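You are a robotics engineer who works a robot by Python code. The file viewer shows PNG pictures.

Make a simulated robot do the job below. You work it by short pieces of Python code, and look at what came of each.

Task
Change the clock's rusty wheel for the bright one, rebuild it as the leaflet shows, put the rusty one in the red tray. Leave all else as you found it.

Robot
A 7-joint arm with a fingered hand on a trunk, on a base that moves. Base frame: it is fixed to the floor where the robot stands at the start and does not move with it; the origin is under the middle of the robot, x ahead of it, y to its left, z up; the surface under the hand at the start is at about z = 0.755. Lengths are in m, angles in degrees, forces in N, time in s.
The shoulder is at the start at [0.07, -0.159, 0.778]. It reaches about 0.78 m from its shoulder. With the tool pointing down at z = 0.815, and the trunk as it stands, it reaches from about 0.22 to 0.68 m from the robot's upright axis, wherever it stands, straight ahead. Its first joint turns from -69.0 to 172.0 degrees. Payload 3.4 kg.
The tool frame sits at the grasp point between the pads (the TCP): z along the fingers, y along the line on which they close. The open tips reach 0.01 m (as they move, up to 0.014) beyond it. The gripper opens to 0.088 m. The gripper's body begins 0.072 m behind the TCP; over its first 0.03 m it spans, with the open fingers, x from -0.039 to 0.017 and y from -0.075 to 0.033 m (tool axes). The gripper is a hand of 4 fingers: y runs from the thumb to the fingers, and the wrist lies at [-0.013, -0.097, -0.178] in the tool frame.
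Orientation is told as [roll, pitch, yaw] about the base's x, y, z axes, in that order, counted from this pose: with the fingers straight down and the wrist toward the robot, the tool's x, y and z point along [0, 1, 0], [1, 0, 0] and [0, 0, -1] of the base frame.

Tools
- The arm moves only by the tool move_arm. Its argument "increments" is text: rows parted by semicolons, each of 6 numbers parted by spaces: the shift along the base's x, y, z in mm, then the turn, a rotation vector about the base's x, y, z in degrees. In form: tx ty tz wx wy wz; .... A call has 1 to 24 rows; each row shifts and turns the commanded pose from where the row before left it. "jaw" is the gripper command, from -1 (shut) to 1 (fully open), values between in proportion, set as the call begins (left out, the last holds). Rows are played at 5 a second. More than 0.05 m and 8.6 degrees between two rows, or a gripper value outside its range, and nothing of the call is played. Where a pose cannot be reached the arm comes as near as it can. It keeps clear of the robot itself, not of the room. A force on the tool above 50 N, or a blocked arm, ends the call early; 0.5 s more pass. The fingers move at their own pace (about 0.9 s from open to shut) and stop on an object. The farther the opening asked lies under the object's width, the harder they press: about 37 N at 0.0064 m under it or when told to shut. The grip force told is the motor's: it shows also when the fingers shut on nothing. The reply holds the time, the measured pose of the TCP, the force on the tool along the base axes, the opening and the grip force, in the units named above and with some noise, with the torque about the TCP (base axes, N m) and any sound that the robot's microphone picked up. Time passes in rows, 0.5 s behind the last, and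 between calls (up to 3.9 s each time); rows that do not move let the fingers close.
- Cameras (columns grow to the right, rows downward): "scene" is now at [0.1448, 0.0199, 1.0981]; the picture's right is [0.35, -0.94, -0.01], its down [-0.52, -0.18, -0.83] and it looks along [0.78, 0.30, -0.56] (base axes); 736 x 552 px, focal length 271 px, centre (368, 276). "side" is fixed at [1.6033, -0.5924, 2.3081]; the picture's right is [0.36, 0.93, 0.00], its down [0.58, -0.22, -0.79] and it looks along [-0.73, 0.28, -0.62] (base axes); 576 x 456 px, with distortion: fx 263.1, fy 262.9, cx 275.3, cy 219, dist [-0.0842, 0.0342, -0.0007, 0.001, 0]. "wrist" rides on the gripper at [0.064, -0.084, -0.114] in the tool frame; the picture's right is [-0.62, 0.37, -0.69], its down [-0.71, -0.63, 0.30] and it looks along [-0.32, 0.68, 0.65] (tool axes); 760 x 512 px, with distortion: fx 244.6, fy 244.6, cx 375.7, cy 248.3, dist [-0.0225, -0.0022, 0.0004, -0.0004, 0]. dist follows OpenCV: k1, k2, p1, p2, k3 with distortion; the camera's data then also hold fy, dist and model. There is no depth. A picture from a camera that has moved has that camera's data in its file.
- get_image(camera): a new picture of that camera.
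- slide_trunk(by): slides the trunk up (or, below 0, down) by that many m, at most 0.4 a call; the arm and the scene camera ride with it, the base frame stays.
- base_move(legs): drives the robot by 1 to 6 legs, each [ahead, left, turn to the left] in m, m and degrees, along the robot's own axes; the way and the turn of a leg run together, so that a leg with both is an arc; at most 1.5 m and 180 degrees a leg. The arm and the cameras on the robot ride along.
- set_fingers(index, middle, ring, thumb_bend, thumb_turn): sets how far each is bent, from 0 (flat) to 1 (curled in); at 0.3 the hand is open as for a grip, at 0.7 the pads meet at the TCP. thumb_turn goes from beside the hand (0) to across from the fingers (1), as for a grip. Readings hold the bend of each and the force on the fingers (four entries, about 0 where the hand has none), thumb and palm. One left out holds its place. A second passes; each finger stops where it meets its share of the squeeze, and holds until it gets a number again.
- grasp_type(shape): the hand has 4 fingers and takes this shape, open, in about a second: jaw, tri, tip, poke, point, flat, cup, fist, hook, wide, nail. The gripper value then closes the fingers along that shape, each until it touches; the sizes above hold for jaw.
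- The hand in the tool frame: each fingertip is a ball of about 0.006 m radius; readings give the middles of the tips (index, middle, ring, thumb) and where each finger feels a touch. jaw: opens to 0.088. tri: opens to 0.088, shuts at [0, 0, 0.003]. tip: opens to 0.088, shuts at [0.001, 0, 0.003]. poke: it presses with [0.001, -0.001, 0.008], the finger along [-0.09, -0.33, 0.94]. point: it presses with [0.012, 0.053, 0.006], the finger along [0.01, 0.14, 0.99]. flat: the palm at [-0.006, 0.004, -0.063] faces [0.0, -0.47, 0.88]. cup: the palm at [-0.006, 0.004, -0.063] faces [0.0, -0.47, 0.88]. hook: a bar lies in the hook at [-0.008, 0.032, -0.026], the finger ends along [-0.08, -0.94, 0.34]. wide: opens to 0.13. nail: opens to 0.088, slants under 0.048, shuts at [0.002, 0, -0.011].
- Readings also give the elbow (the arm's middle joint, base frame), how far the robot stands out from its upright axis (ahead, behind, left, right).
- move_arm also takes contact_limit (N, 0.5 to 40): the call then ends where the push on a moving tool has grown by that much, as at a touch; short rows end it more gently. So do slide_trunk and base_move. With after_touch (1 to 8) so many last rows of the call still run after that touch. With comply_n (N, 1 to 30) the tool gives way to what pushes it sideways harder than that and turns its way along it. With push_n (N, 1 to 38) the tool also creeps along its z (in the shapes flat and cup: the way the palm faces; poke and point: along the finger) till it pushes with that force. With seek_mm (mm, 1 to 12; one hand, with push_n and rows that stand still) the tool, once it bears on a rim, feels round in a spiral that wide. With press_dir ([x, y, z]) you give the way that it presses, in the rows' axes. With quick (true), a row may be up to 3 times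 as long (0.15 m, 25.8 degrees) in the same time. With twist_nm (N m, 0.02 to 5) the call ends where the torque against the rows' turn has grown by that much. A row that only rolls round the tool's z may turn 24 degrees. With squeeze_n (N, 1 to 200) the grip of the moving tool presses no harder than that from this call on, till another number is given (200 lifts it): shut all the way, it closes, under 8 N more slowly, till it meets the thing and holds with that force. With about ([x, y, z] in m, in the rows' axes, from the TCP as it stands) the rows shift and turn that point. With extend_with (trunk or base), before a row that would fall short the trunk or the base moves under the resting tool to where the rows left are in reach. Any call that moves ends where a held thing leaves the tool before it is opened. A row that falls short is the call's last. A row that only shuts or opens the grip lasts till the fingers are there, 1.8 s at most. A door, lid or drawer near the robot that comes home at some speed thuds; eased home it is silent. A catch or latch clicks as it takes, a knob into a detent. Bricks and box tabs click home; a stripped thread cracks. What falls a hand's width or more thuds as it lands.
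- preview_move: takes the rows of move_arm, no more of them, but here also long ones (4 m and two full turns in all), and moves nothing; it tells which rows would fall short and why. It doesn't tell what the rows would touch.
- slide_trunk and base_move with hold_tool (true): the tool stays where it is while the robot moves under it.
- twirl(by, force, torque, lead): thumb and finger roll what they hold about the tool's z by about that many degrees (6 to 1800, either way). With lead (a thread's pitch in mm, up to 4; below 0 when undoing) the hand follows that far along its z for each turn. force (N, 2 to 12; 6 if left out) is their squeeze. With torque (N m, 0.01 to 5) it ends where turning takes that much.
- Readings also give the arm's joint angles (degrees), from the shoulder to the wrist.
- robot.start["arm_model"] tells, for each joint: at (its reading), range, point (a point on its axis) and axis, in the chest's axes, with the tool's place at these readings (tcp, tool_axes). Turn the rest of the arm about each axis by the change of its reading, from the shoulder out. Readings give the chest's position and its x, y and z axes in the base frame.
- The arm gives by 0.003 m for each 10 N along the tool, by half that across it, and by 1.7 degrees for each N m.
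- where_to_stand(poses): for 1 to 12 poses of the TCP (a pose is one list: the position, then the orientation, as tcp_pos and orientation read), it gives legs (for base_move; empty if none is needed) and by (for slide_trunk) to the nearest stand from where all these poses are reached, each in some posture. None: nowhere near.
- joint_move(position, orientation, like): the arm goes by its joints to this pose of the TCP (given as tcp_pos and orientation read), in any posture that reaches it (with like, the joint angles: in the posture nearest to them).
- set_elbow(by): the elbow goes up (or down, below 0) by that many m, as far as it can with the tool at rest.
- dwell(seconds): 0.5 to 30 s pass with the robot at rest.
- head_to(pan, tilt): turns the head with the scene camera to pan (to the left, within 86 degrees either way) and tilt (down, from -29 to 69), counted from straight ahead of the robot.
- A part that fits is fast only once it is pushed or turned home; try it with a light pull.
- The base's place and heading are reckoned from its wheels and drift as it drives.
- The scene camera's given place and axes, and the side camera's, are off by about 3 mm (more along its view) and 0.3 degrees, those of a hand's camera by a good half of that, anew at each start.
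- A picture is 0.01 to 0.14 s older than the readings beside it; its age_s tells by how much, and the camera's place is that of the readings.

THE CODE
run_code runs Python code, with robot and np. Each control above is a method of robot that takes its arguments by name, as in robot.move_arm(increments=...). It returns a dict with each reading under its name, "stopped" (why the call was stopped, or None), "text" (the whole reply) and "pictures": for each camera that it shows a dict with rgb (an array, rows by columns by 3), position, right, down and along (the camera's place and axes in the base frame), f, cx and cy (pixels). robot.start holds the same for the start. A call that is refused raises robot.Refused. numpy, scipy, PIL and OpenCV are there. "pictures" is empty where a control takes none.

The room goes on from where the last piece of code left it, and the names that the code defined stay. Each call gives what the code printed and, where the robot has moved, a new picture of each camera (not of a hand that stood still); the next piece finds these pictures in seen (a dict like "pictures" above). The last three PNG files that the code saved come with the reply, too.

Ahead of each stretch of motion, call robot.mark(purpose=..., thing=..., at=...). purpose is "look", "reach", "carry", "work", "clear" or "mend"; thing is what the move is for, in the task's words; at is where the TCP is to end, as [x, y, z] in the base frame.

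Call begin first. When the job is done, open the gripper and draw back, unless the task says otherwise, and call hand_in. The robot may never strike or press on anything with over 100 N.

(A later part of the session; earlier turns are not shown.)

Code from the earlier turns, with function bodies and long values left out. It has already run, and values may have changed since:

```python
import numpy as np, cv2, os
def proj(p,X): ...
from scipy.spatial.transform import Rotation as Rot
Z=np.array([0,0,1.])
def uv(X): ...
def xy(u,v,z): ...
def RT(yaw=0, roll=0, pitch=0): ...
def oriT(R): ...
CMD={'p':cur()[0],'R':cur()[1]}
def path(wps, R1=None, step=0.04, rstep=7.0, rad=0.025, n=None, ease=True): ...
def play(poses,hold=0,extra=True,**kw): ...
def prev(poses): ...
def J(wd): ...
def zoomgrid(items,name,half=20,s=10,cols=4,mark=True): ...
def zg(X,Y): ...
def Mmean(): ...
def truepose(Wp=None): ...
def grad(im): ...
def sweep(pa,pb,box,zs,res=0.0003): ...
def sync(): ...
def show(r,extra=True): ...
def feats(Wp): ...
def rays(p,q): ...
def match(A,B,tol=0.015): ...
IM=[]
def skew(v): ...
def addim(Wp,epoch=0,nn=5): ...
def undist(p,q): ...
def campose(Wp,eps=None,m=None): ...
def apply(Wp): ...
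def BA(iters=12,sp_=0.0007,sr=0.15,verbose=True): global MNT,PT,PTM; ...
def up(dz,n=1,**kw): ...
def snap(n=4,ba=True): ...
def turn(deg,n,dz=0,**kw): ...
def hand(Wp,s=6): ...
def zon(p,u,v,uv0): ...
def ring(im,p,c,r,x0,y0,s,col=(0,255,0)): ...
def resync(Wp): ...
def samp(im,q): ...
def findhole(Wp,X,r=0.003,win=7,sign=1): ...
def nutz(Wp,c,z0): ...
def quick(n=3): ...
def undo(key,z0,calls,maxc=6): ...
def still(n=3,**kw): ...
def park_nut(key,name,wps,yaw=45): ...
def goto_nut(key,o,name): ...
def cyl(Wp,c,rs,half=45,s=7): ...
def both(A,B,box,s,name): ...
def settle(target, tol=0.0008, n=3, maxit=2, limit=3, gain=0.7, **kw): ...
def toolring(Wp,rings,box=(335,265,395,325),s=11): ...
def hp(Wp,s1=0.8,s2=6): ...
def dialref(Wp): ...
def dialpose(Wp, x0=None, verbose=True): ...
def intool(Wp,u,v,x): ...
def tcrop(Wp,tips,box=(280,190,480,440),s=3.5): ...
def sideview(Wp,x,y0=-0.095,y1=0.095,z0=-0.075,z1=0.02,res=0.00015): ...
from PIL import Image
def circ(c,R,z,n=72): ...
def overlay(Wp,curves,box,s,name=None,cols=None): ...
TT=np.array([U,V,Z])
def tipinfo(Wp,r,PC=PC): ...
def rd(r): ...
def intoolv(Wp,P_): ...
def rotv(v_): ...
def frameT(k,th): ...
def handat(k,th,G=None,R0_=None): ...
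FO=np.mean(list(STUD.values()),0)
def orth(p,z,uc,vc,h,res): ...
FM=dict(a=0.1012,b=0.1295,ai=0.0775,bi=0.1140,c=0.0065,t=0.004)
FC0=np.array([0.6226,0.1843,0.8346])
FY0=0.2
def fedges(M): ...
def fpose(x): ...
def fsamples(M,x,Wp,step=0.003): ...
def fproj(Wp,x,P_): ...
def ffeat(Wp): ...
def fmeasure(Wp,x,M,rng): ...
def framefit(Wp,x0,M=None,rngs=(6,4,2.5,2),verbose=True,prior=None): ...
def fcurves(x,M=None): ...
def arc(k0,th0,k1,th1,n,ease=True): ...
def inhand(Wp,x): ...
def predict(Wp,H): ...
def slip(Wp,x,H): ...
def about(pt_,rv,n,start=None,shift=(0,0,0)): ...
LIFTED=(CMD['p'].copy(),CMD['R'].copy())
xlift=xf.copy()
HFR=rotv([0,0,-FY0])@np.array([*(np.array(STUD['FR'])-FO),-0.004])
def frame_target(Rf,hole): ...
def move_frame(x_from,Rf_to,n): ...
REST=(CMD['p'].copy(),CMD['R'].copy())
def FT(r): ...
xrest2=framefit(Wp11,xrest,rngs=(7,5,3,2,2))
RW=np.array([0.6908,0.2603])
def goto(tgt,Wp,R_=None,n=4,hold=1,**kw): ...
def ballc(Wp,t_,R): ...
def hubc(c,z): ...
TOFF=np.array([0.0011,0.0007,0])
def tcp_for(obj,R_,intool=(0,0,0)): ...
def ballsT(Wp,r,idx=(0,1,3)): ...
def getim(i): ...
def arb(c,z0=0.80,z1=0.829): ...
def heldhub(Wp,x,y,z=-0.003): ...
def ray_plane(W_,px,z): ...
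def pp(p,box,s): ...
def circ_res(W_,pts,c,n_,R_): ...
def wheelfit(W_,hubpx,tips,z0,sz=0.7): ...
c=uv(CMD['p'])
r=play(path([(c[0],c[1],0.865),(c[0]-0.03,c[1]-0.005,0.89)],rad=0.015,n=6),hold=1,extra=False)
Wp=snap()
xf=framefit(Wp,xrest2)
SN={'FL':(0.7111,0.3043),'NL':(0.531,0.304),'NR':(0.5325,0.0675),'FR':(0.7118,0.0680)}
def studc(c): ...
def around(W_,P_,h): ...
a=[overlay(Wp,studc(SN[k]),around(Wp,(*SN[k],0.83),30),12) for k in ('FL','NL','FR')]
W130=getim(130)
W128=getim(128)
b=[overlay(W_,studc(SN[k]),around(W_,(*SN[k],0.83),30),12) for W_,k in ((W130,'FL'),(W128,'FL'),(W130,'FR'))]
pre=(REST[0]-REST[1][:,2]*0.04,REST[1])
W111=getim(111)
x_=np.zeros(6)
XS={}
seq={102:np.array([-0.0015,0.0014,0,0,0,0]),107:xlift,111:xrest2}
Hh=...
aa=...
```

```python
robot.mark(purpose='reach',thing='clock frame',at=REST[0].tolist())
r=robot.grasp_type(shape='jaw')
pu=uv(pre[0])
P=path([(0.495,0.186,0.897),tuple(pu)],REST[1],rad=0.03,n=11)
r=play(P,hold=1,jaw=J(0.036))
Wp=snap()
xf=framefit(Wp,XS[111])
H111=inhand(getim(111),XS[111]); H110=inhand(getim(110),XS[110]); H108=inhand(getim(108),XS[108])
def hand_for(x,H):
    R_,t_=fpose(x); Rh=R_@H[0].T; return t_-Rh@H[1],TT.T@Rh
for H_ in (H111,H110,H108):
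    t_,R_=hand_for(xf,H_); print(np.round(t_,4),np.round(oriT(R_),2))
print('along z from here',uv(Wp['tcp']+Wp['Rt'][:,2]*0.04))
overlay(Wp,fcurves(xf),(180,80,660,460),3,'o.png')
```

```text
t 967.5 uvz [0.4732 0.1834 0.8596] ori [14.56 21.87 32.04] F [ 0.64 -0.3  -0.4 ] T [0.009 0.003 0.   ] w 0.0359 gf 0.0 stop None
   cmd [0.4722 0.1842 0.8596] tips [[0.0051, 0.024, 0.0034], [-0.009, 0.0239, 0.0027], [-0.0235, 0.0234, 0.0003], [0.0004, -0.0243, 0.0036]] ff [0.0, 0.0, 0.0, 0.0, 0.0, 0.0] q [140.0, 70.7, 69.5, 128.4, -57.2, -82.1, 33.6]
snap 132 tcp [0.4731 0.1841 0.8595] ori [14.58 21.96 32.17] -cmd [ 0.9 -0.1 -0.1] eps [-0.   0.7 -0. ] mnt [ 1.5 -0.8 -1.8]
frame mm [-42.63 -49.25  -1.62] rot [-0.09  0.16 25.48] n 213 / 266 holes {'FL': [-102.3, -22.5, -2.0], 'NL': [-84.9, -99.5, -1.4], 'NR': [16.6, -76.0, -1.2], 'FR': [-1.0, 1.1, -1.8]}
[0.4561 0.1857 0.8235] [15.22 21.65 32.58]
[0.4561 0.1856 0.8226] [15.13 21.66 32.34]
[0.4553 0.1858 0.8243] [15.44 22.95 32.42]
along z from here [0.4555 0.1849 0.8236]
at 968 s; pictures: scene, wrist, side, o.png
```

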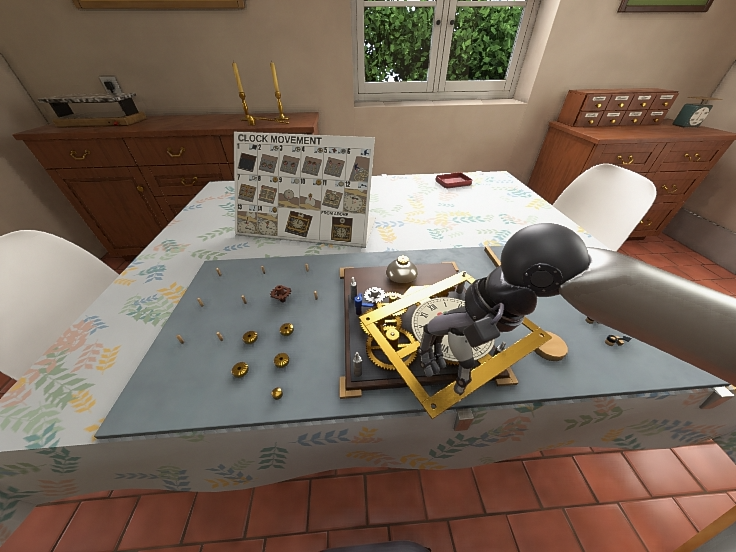

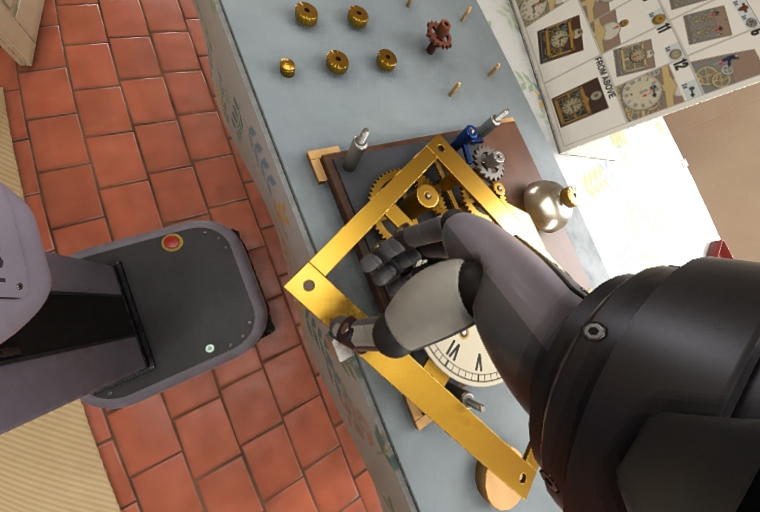

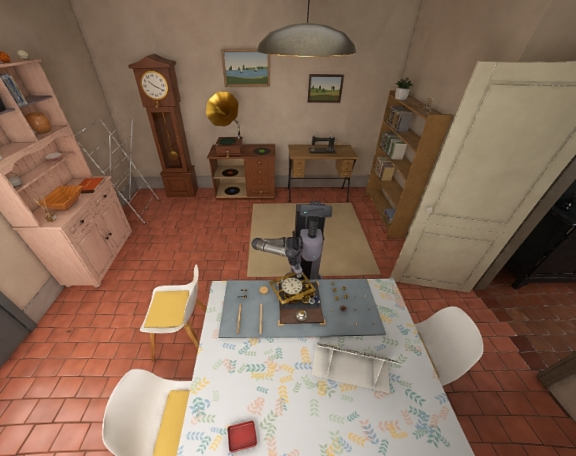

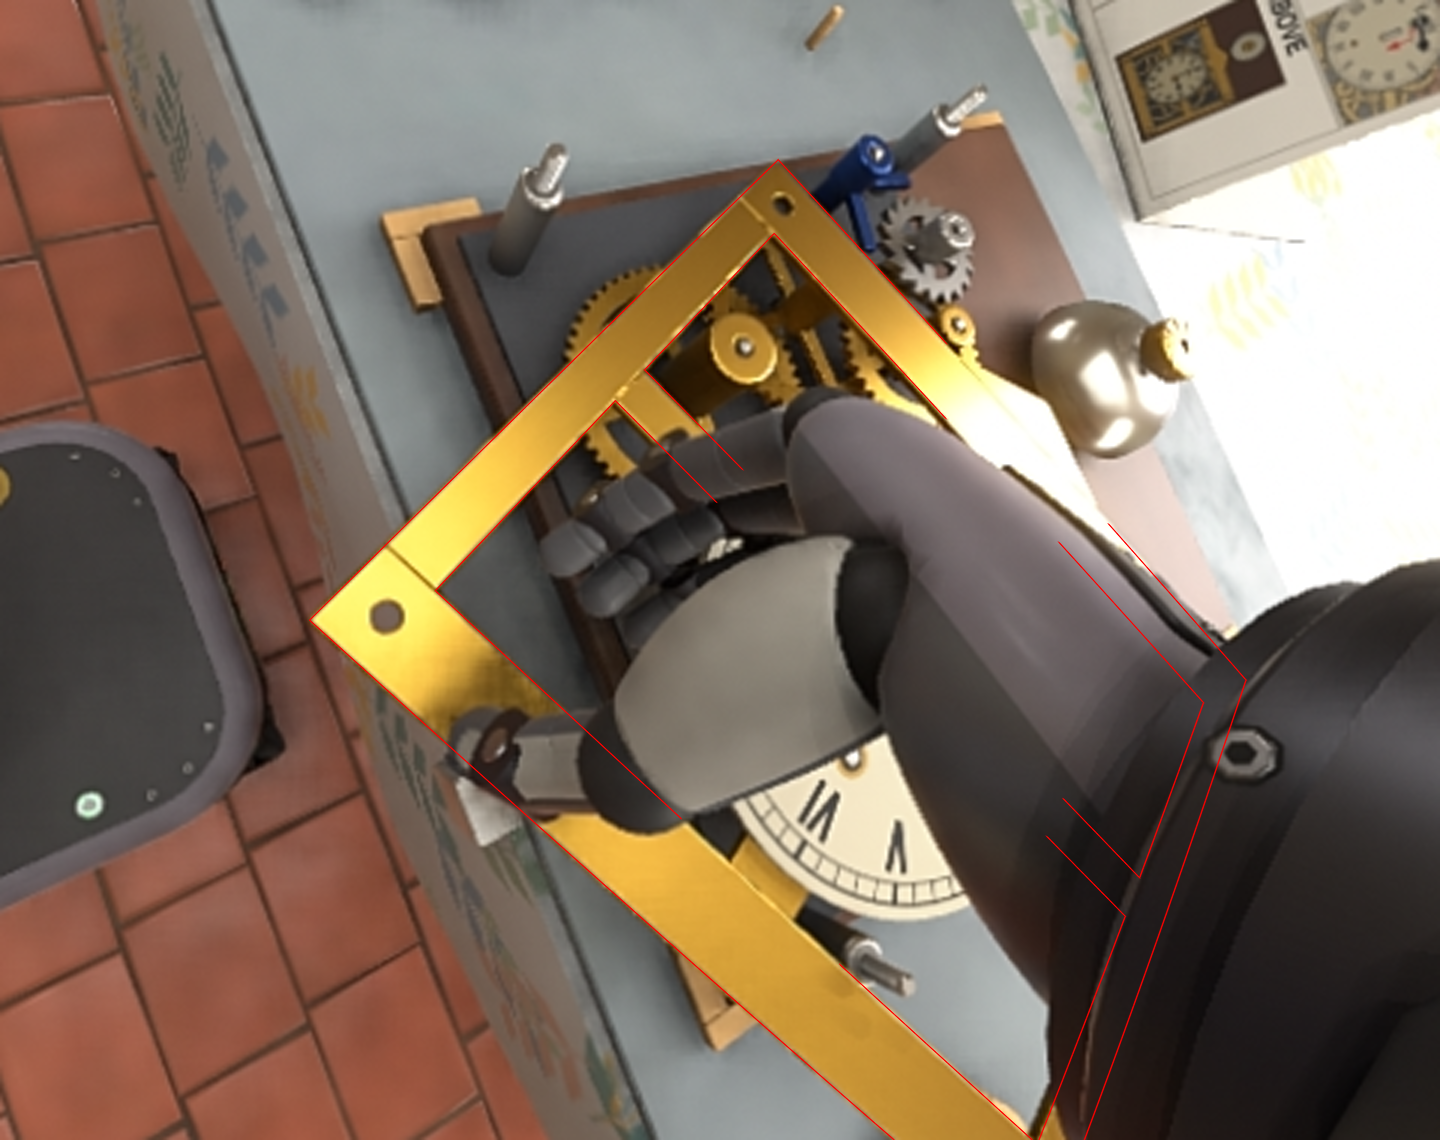

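```python
Rg=RT(32.7,15.6,22.5); print(oriT(Rg))
tgt=np.array([0.4557,0.1855,0.8232])
err=uv(Wp['tcp'])-uv(CMD['p'])
P=path([tuple(tgt-err*0.8)],Rg,n=8)
r=play(P,hold=1,contact_limit=1.5,extra=False); FT(r)
Wp=snap()
xf=framefit(Wp,xf)
Hh=inhand(Wp,xf); print('   in-hand',np.round(Hh[1]*1000,1),np.round(Rot.from_matrix(Hh[0]).as_euler('xyz',degrees=True),2))
def tips_in_frame(Wp,x,tips):
    R_,t_=fpose(x)
    for t in tips:
        w=uv(Wp['tcp']+Wp['Rt']@(np.array(t)+TOFF)); print('   tip in frame mm',np.round((R_.T@(w-t_))*1000,1))
tips_in_frame(Wp,xf,r['fingertips'])
print('bar: u from',-FM['a'],'to',-FM['ai'],' left bar inner',FM['bi'])
overlay(Wp,[],(290,200,470,380),5,'o.png')
```

```text
[15.6 22.5 32.7]
t 970.0 uvz [0.4546 0.1847 0.8244] ori [14.84 22.36 32.3 ] F [ 0.61 -1.69 -0.2 ] T [ 0.028  0.01  -0.04 ] w 0.0359 gf 0.0 stop None
   F uvz [ 0.61 -1.69 -0.2 ] T uvz [ 0.028  0.01  -0.04 ] w 0.0359 ff [0.0, 0.1, 0.0, 0.1, 0.1, 0.0] tips [[0.0051, 0.024, 0.0034], [0.0004, -0.0243, 0.0036]] touch None None
snap 133 tcp [0.4557 0.185  0.8235] ori [14.92 22.34 32.29] -cmd [ 0.7 -0.6  0.3] eps [ 1.1  0.4 -0.9] mnt [ 1.5 -0.8 -1.9]
frame mm [-43.44 -49.07  -0.13] rot [-0.21  0.64 25.59] n 183 / 234 holes {'FL': [-103.5, -22.3, -1.3], 'NL': [-85.9, -99.6, 0.8], 'NR': [16.1, -75.9, 1.0], 'FR': [-1.8, 1.5, -1.1]}
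   in-hand [-94.2  67.8 -66.2] [166.52  22.56  90.92]
   tip in frame mm [-67.9 107.9 -22.6]
   tip in frame mm [-67.5  94.1 -25.3]
   tip in frame mm [-66.9  79.4 -26.4]
   tip in frame mm [-112.5   98.3   -6. ]
bar: u from -0.10248800836834818 to -0.07856381420222718  left bar inner 0.1145101633311935
at 970 s; pictures: scene, wrist, side, o.png
```

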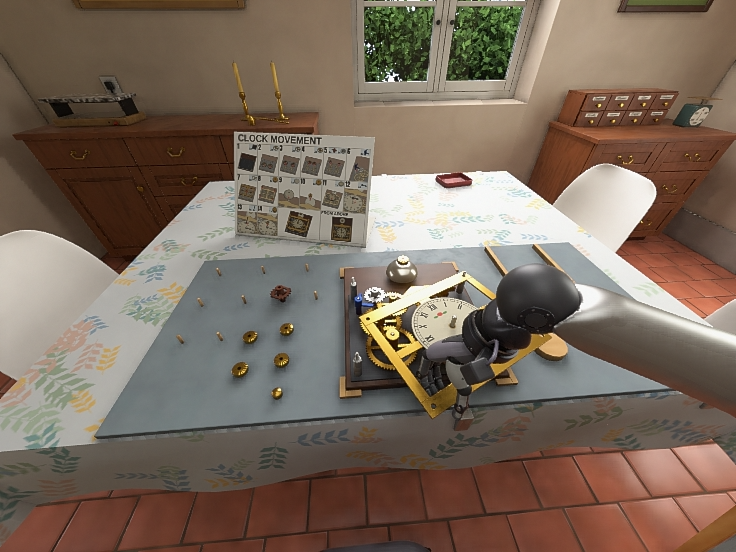

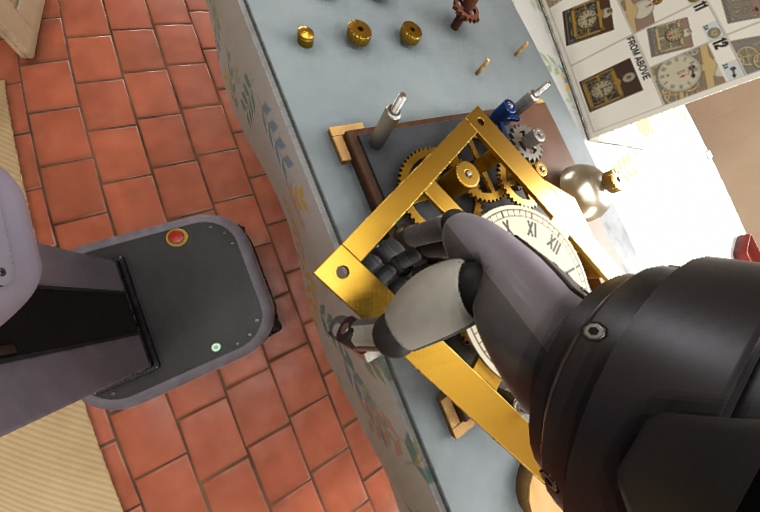

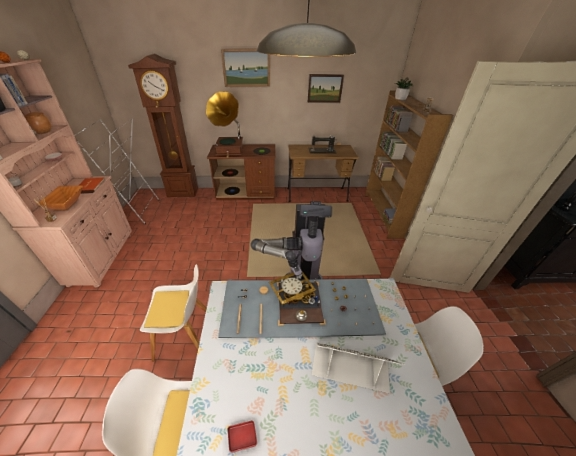

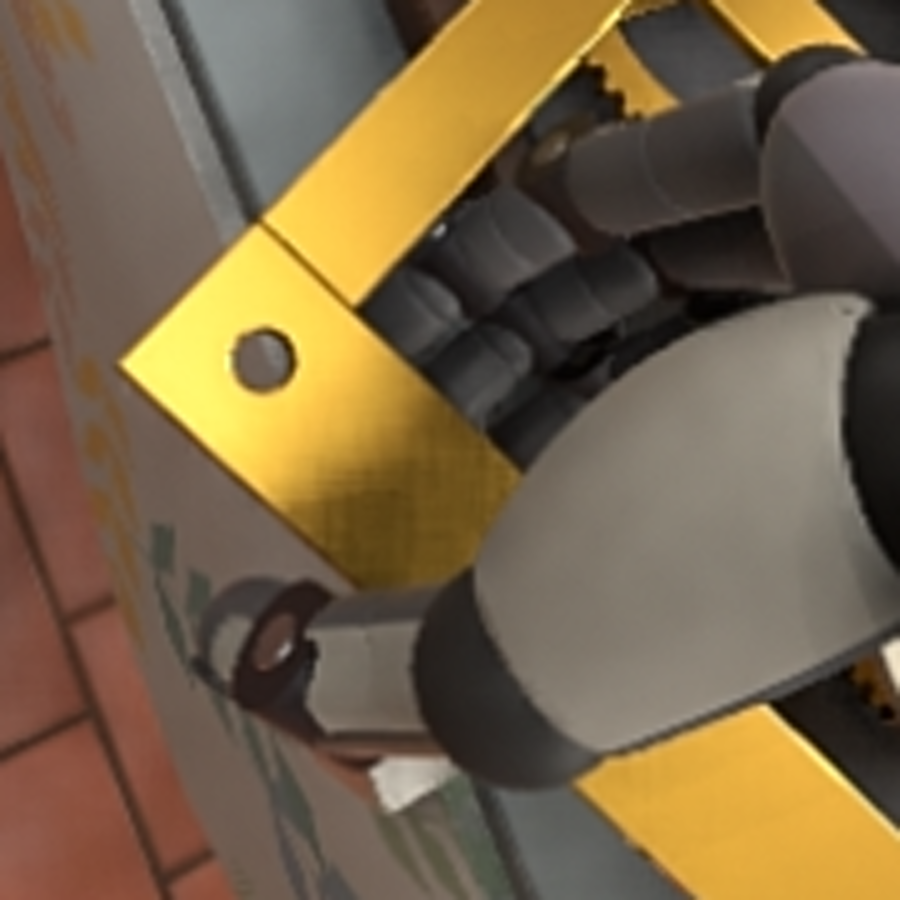

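```python
r=still(2,jaw=-1,squeeze_n=13,extra=False); FT(r)
Wp=snap(); xg=framefit(Wp,xf)
Hh=inhand(Wp,xg); print('   in-hand',np.round(Hh[1]*1000,1),np.round(Rot.from_matrix(Hh[0]).as_euler('xyz',degrees=True),2))
tips_in_frame(Wp,xg,r['fingertips'])
overlay(Wp,[],(290,200,470,380),5,'o.png')
ok=np.abs(xg[3:]-xf[3:]).max()<1.0 and r['grip_width']>0.012
print('ok',ok)
if ok:
    robot.mark(purpose='carry',thing='clock frame',at=xy(0.5327,0.2833,0.8248).tolist())
    Rl=rotv([0,0,24.7])@fpose(xlift)[0]
    Rhalf=Rot.from_rotvec(Rot.from_matrix(Rl@fpose(xg)[0].T).as_rotvec()*0.5).as_matrix()@fpose(xg)[0]
    P,rv=move_frame(xg,Rhalf,6); print(rv)
    r=play(P,hold=2,extra=False); FT(r)
    Wp=snap(); x1=framefit(Wp,predict(Wp,Hh)); slip(Wp,x1,Hh)
    overlay(Wp,fcurves(x1),(180,60,660,440),3,'o2.png')
```

```text
t 972.1 uvz [0.4534 0.1853 0.824 ] ori [14.91 22.51 32.19] F [-1.56  1.67 -0.9 ] T [-0.065  0.062 -0.05 ] w 0.0065 gf 12.9 stop None
   > mean force: [-0.11, 0.1, 0.0]
   > touch: [[0.0055, 0.0096, -0.0115], -, -, [0.0001, -0.013, -0.0055]]
   F uvz [-0.14  0.06  0.  ] T uvz [-0.065  0.062 -0.05 ] w 0.0065 ff [11.6, 0.0, 0.0, 0.0, 12.2, 0.1] tips [[0.0031, 0.0062, 0.0039], [-0.0006, -0.0139, 0.0015]] touch [[0.0055, 0.0096, -0.0115], None, None, [0.0001, -0.013, -0.0055]] None
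snap 134 tcp [0.4544 0.1849 0.8223] ori [14.91 22.47 32.21] -cmd [-0.6 -0.7 -0.9] eps [ 1.  -0.3 -1.7] mnt [ 1.4 -0.8 -2. ]
frame mm [-42.46 -48.63  -0.41] rot [-0.18  0.44 25.27] n 192 / 235 holes {'FL': [-101.7, -22.0, -1.3], 'NL': [-84.5, -98.4, 0.2], 'NR': [16.2, -75.3, 0.5], 'FR': [-1.1, 1.2, -1.0]}
   in-hand [-94.4  69.5 -68.2] [166.6   22.94  91.1 ]
   tip in frame mm [-87.5 104.2 -17.5]
   tip in frame mm [-91.1  91.6 -14.4]
   tip in frame mm [-91.1  76.7 -18.7]
   tip in frame mm [-105.    97.9   -8.7]
ok False
at 972 s; pictures: scene, wrist, side, o.png
```

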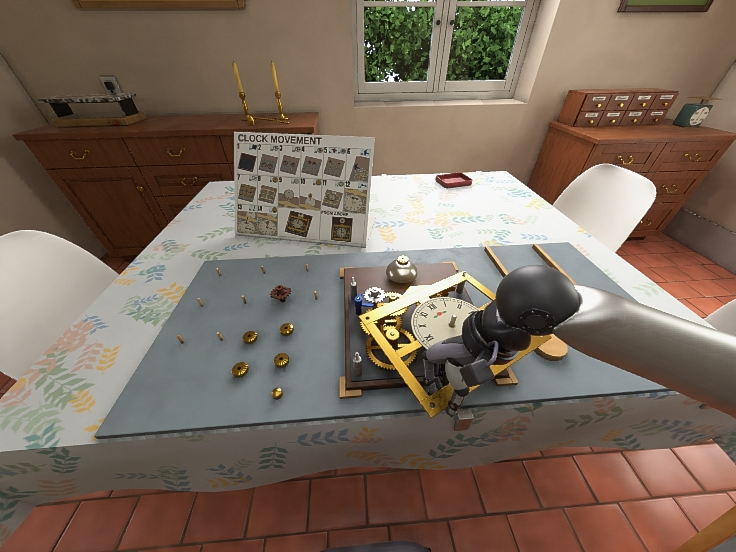

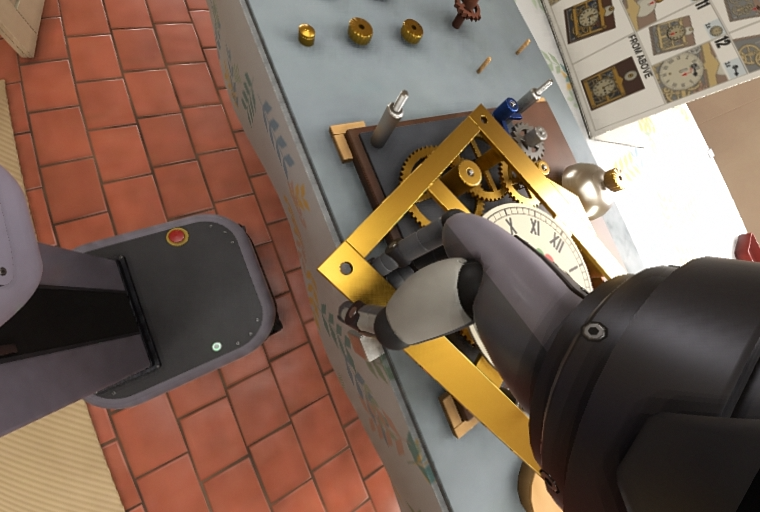

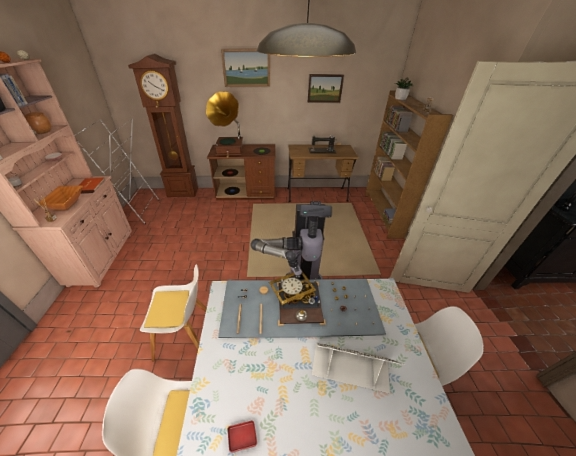

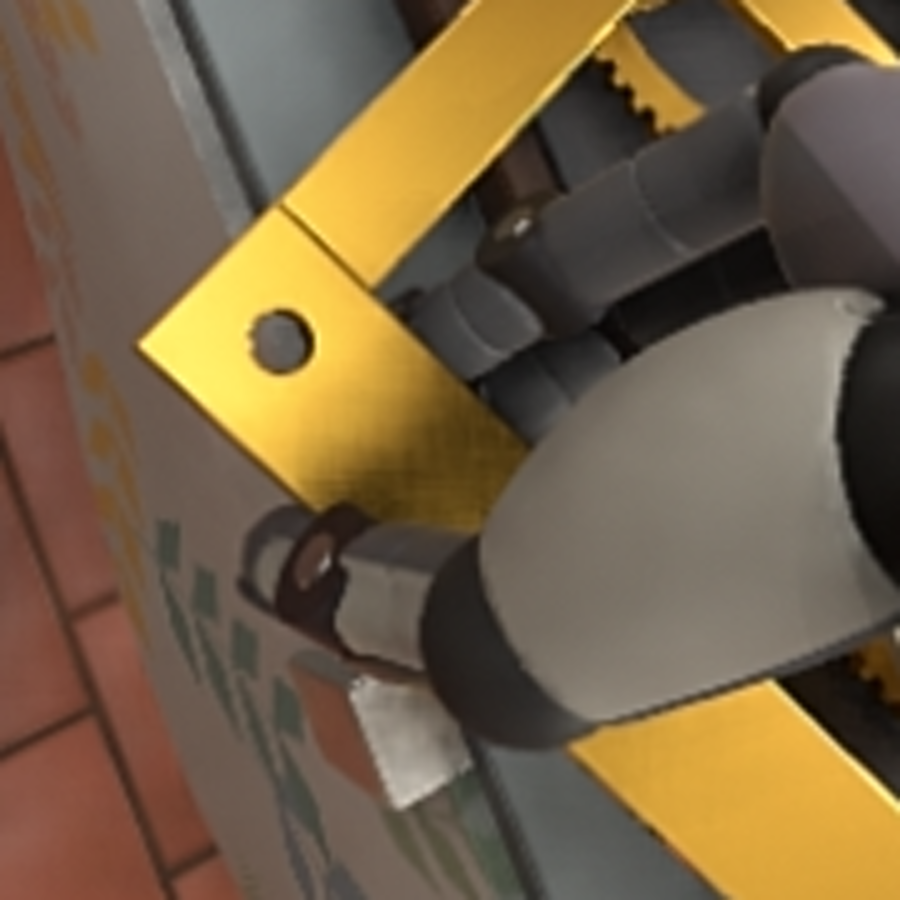

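```python
robot.mark(purpose='carry',thing='clock frame',at=xy(0.5327,0.2833,0.8248).tolist())
Rl=rotv([0,0,24.7])@fpose(xlift)[0]
Rhalf=Rot.from_rotvec(Rot.from_matrix(Rl@fpose(xg)[0].T).as_rotvec()*0.6).as_matrix()@fpose(xg)[0]
P,rv=move_frame(xg,Rhalf,7); print(rv)
r=play(P,hold=2,extra=False); FT(r)
Wp=snap(); x1=framefit(Wp,predict(Wp,Hh)); slip(Wp,x1,Hh)
overlay(Wp,fcurves(x1),(180,60,660,440),3,'o2.png')
```

```text
[0.5825 5.4417 0.1067]
t 974.0 uvz [0.4559 0.1836 0.8495] ori [18.68 26.93 33.73] F [-2.47  1.24 -6.3 ] T [-0.127  0.029 -0.1  ] w 0.0063 gf 13.5 stop None
   > mean force: [-2.6, 1.24, -5.03]
   > touch: [[0.0062, 0.01, -0.0116], -, -, [0.0001, -0.013, -0.0049]]
   F uvz [-2.87  0.29 -5.03] T uvz [-0.127  0.029 -0.1  ] w 0.0063 ff [12.7, 0.0, 0.1, 0.0, 12.1, 0.1] tips [[0.0048, 0.0062, 0.0043], [-0.0003, -0.0152, 0.0015]] touch [[0.0062, 0.01, -0.0116], None, None, [0.0001, -0.013, -0.0049]] None
snap 135 tcp [0.4557 0.1848 0.8496] ori [18.62 26.95 33.81] -cmd [ 0.3 -0.3  0.7] eps [-0.2  1.2  0.1] mnt [ 1.5 -0.8 -2. ]
frame mm [-40.86 -48.82  14.09] rot [ 2.95  4.89 25.15] n 192 / 223 holes {'FL': [-100.1, -22.1, 15.8], 'NL': [-82.4, -98.4, 28.6], 'NR': [17.2, -75.2, 12.4], 'FR': [-0.7, 1.2, -0.4]}
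   frame vs. held pose: mm [-0.3 -0.1 -0.1] deg [ 1.52 -0.95 -0.16]
at 974 s; pictures: scene, wrist, side, o2.png
```

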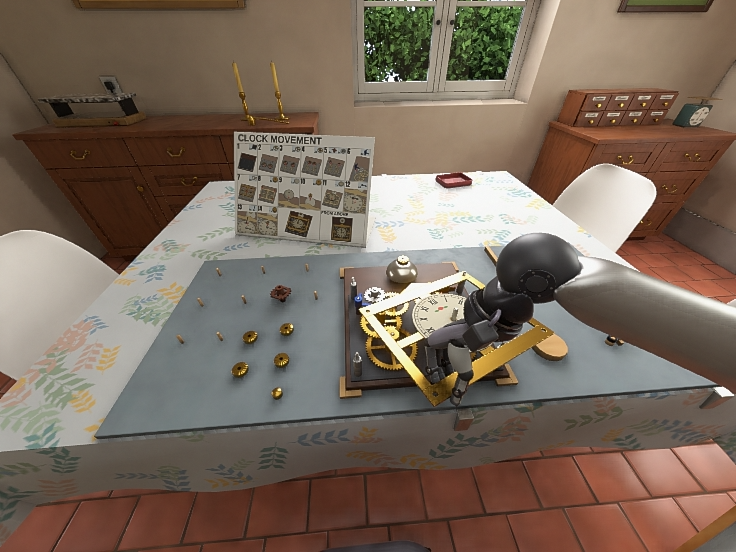

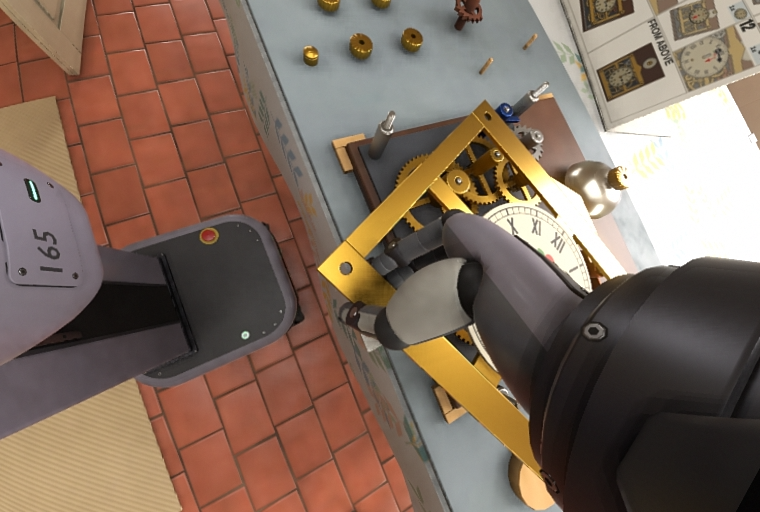

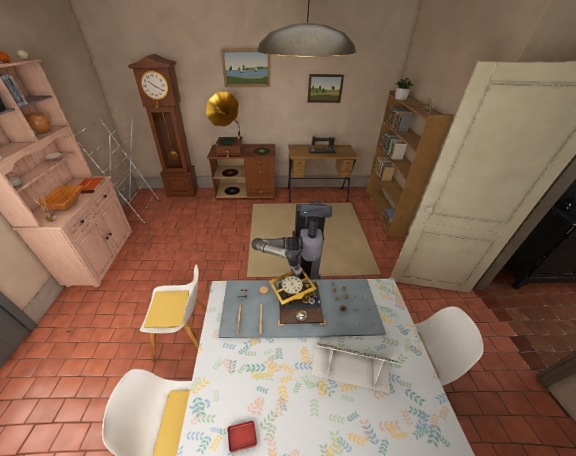

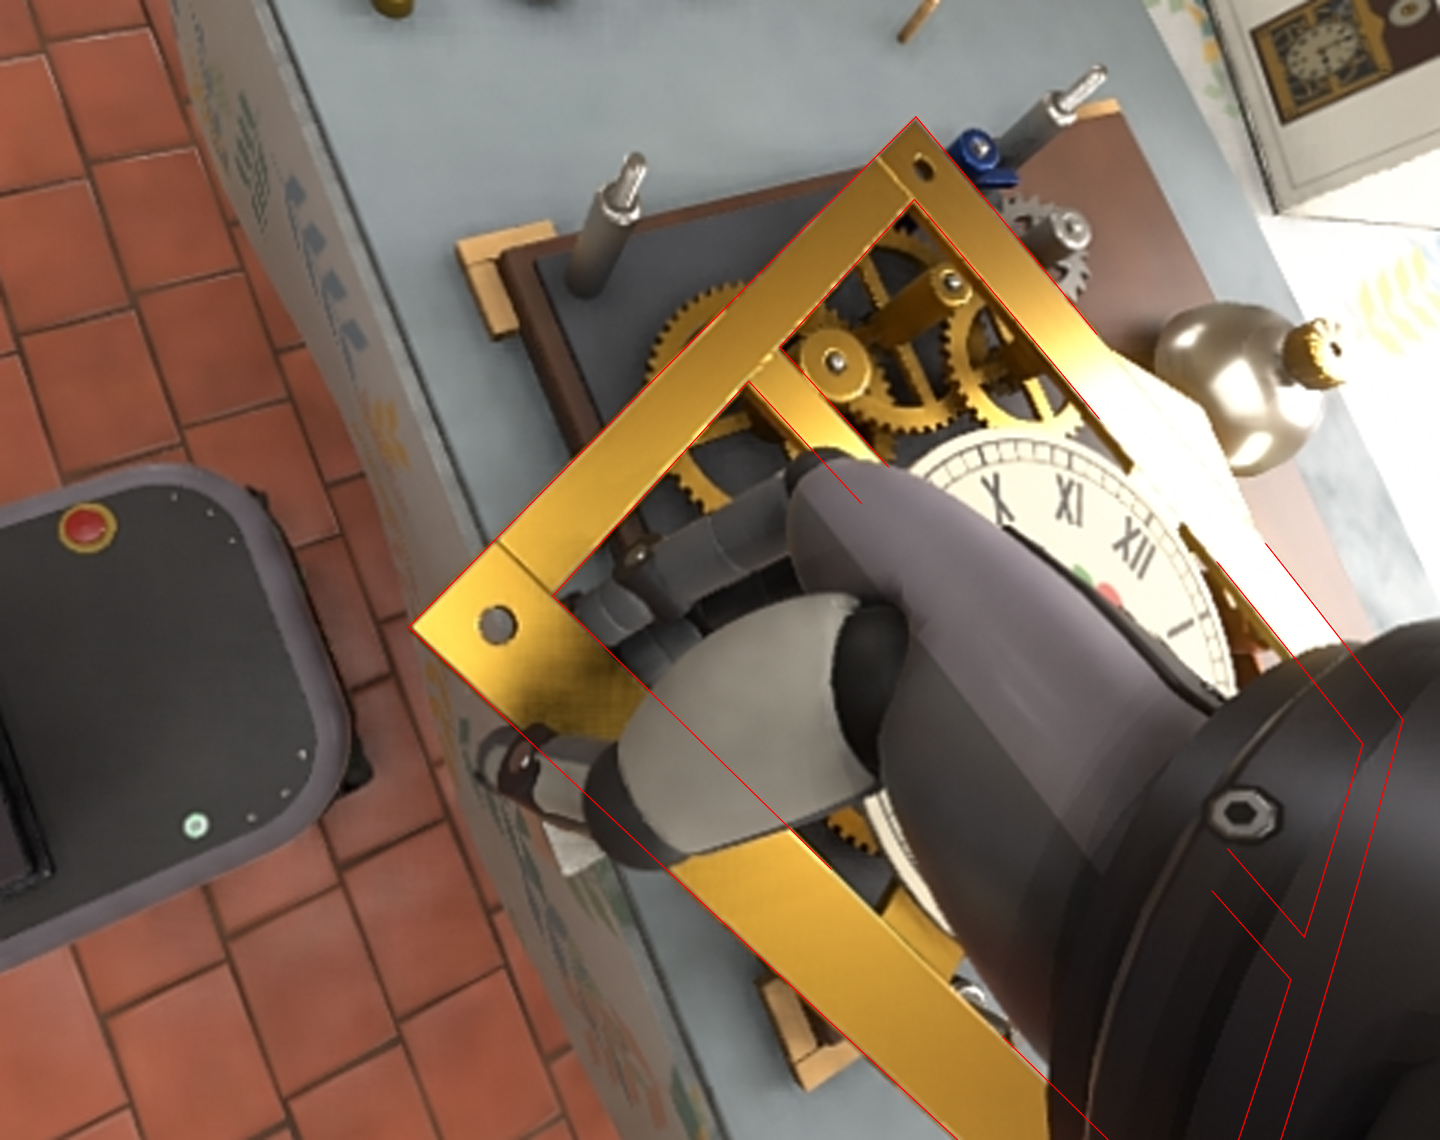

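```python
Hh=inhand(Wp,x1)
def att(fl,nr,yaw):
    # frame attitude with the far-left and near-right holes lifted by so many m, swung by yaw about the far-right stud
    a=np.degrees(np.arcsin(fl/0.236)); b=np.degrees(np.arcsin(nr/0.179))
    return rotv([0,0,yaw+FY0])@rotv([a,b,0])
P,rv=move_frame(x1,att(0.0205,0.025,25.0),6); print(rv)
r=play(P,hold=2,extra=False); FT(r)
Wp=snap(); x1=framefit(Wp,predict(Wp,Hh)); slip(Wp,x1,Hh)
overlay(Wp,fcurves(x1),(180,60,660,440),3,'o2.png')
```

```text
[-0.7261  4.0132 -0.0749]
t 975.7 uvz [0.4567 0.1856 0.865 ] ori [20.97 30.54 34.77] F [-2.36  0.64 -3.7 ] T [-0.131  0.038 -0.09 ] w 0.0062 gf 13.0 stop None
   > mean force: [-2.47, 2.26, -4.97]
   > touch: [[0.0059, 0.01, -0.0114], -, -, [-0.0008, -0.0127, -0.0051]]
   F uvz [-3.09  1.29 -4.97] T uvz [-0.131  0.038 -0.09 ] w 0.0062 ff [12.4, 0.1, 0.1, 0.0, 12.0, 0.0] tips [[0.0048, 0.0062, 0.0043], [-0.0002, -0.014, 0.0021]] touch [[0.0059, 0.01, -0.0114], None, None, [-0.0008, -0.0127, -0.0051]] None
snap 136 tcp [0.4573 0.1851 0.8657] ori [20.95 30.54 34.86] -cmd [-0.1 -0.6  0.4] eps [ 0.5 -0.5  0.7] mnt [ 1.5 -0.8 -2.1]
frame mm [-39.32 -48.71  22.51] rot [ 3.78  8.   24.83] n 178 / 221 holes {'FL': [-98.1, -22.1, 22.9], 'NL': [-79.8, -97.8, 44.5], 'NR': [17.8, -75.0, 22.2], 'FR': [-0.7, 0.8, 0.7]}
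   frame vs. held pose: mm [0.4 0.  1. ] deg [ 0.25 -1.02 -0.12]
at 976 s; pictures: scene, wrist, side, o2.png
```

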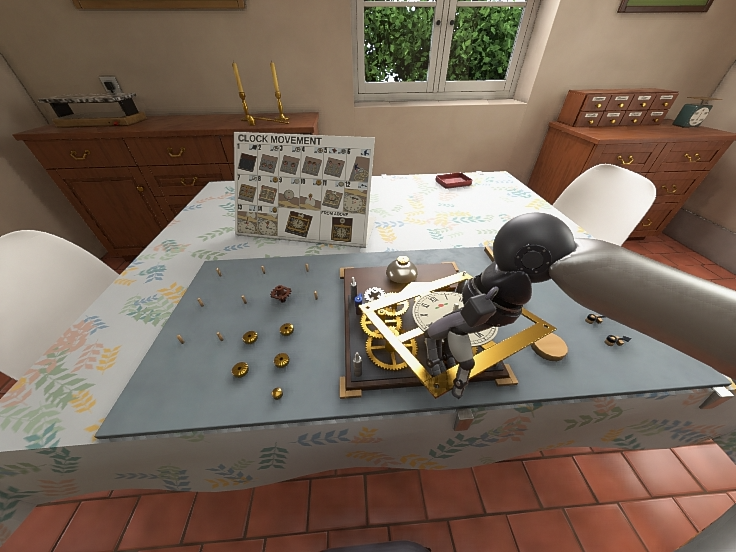

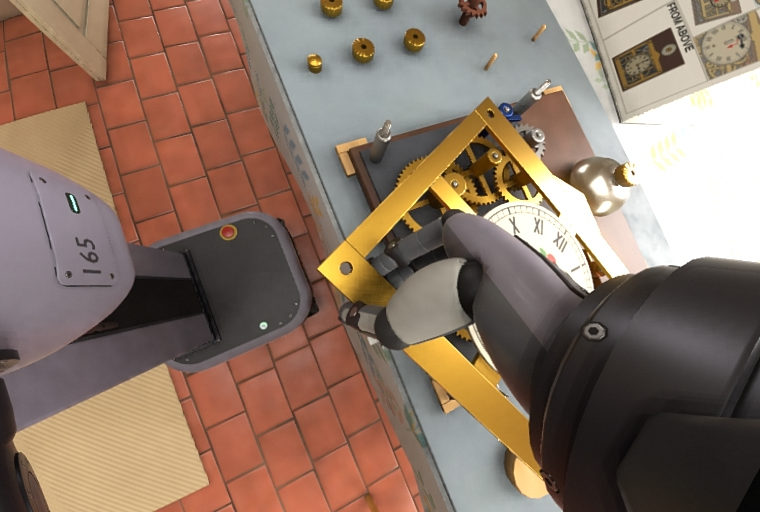

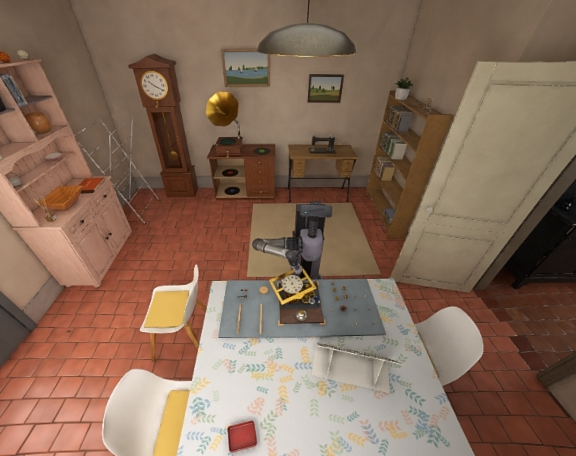

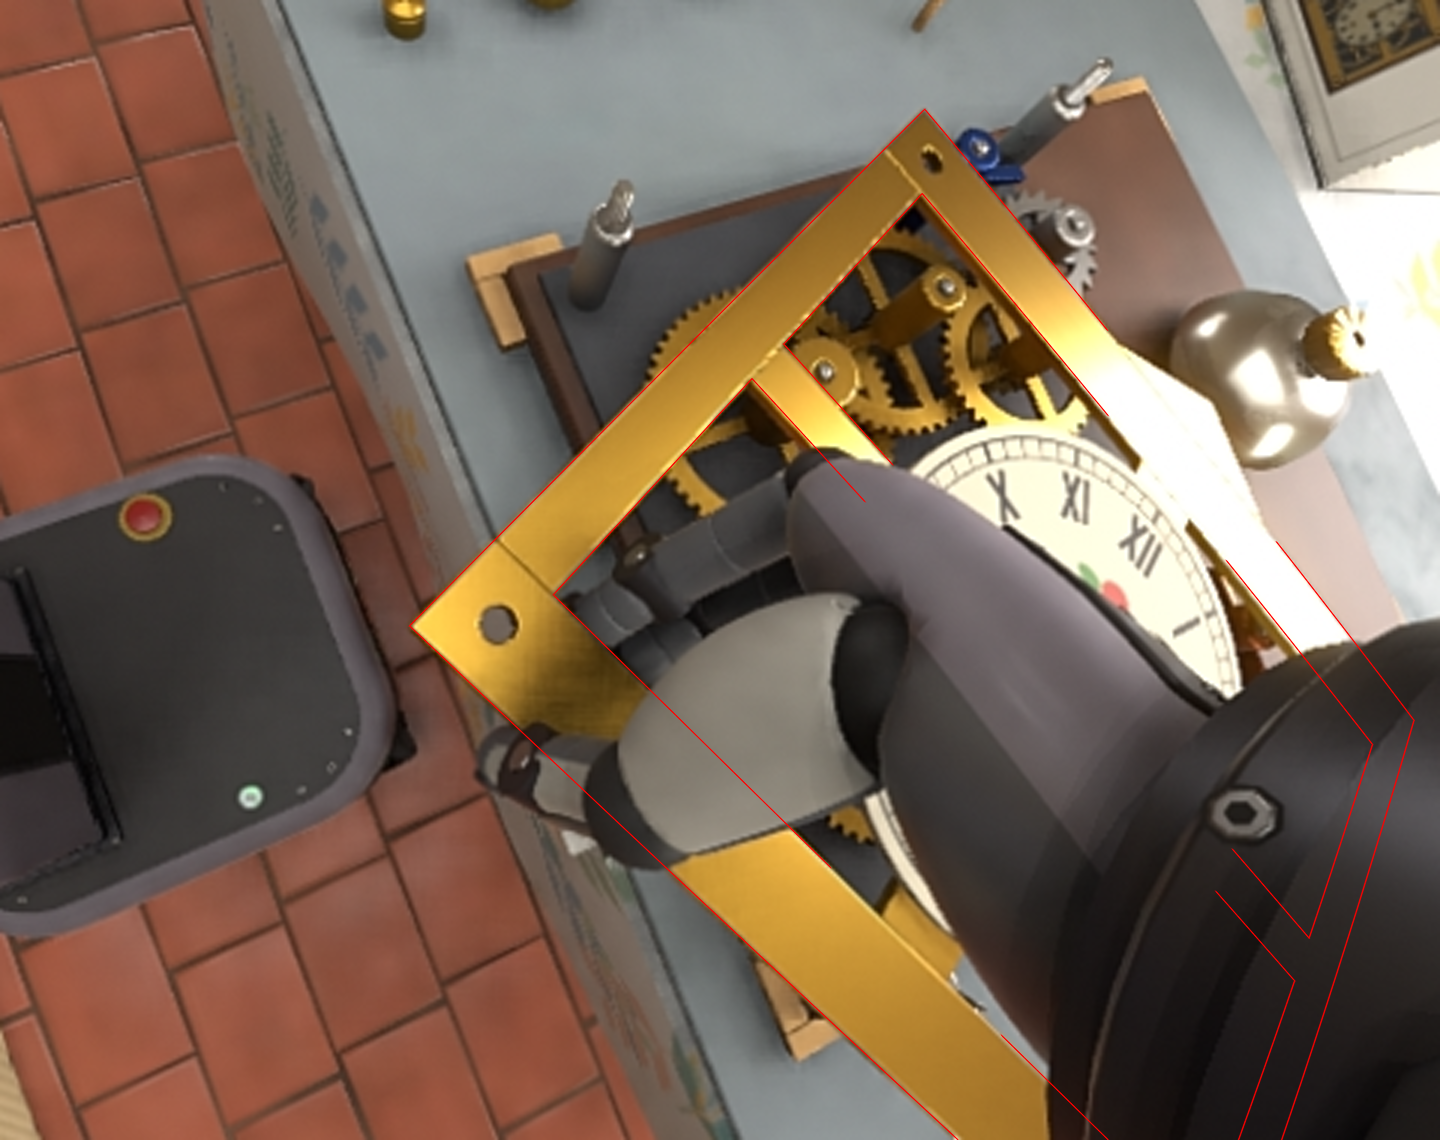

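```python
Hh=inhand(Wp,x1)
R_,t_=fpose(x1); hole=R_@HFR+t_
Rt_=att(0.0215,0.0255,0.3)
rv=np.degrees(Rot.from_matrix(Rt_@R_.T).as_rotvec()); print(rv)
P=about(tuple(hole),rv,16,shift=(-0.0007,0.0010,0))
r=play(P,hold=2,extra=False,contact_limit=4.5); FT(r)
Wp=snap(); x1=framefit(Wp,predict(Wp,Hh)); slip(Wp,x1,Hh)
overlay(Wp,fcurves(x1)+studc(SN['FL'])[:1]+studc(SN['NL'])[:1],(250,60,610,380),4,'o2.png')
```

```text
[ -0.4491   1.2064 -24.5114]
t 981.4 uvz [0.5295 0.2821 0.8674] ori [21.04 31.72 10.38] F [-0.42  0.27 -6.  ] T [-0.088  0.128 -0.07 ] w 0.006 gf 13.7 stop None
   > mean force: [-0.65, 0.73, -5.3]
   > touch: [[0.0056, 0.0104, -0.0128], -, -, [-0.0007, -0.0137, -0.0064]]
   F uvz [-0.86  0.47 -5.3 ] T uvz [-0.088  0.128 -0.07 ] w 0.006 ff [13.0, 0.1, 0.1, 0.1, 11.5, 0.1] tips [[0.0048, 0.0062, 0.0043], [-0.0009, -0.0142, 0.0014]] touch [[0.0056, 0.0104, -0.0128], None, None, [-0.0007, -0.0137, -0.0064]] None
snap 137 tcp [0.5294 0.2815 0.8682] ori [21.13 31.96 10.53] -cmd [-0.2 -0.5 -0.5] eps [-0.1 -0.6  0.8] mnt [ 1.5 -0.8 -2.1]
frame mm [ 0.94 -1.07 23.8 ] rot [ 6.45  6.75 -0.01] n 201 / 210 holes {'FL': [0.4, -0.7, 26.6], 'NL': [1.6, -1.9, 47.6], 'NR': [0.0, -0.4, 21.0], 'FR': [-1.2, 0.8, 0.1]}
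   frame vs. held pose: mm [ 0.1 -1.1  0.9] deg [ 1.2  -1.64 -0.39]
at 981 s; pictures: scene, wrist, side, o2.png
```

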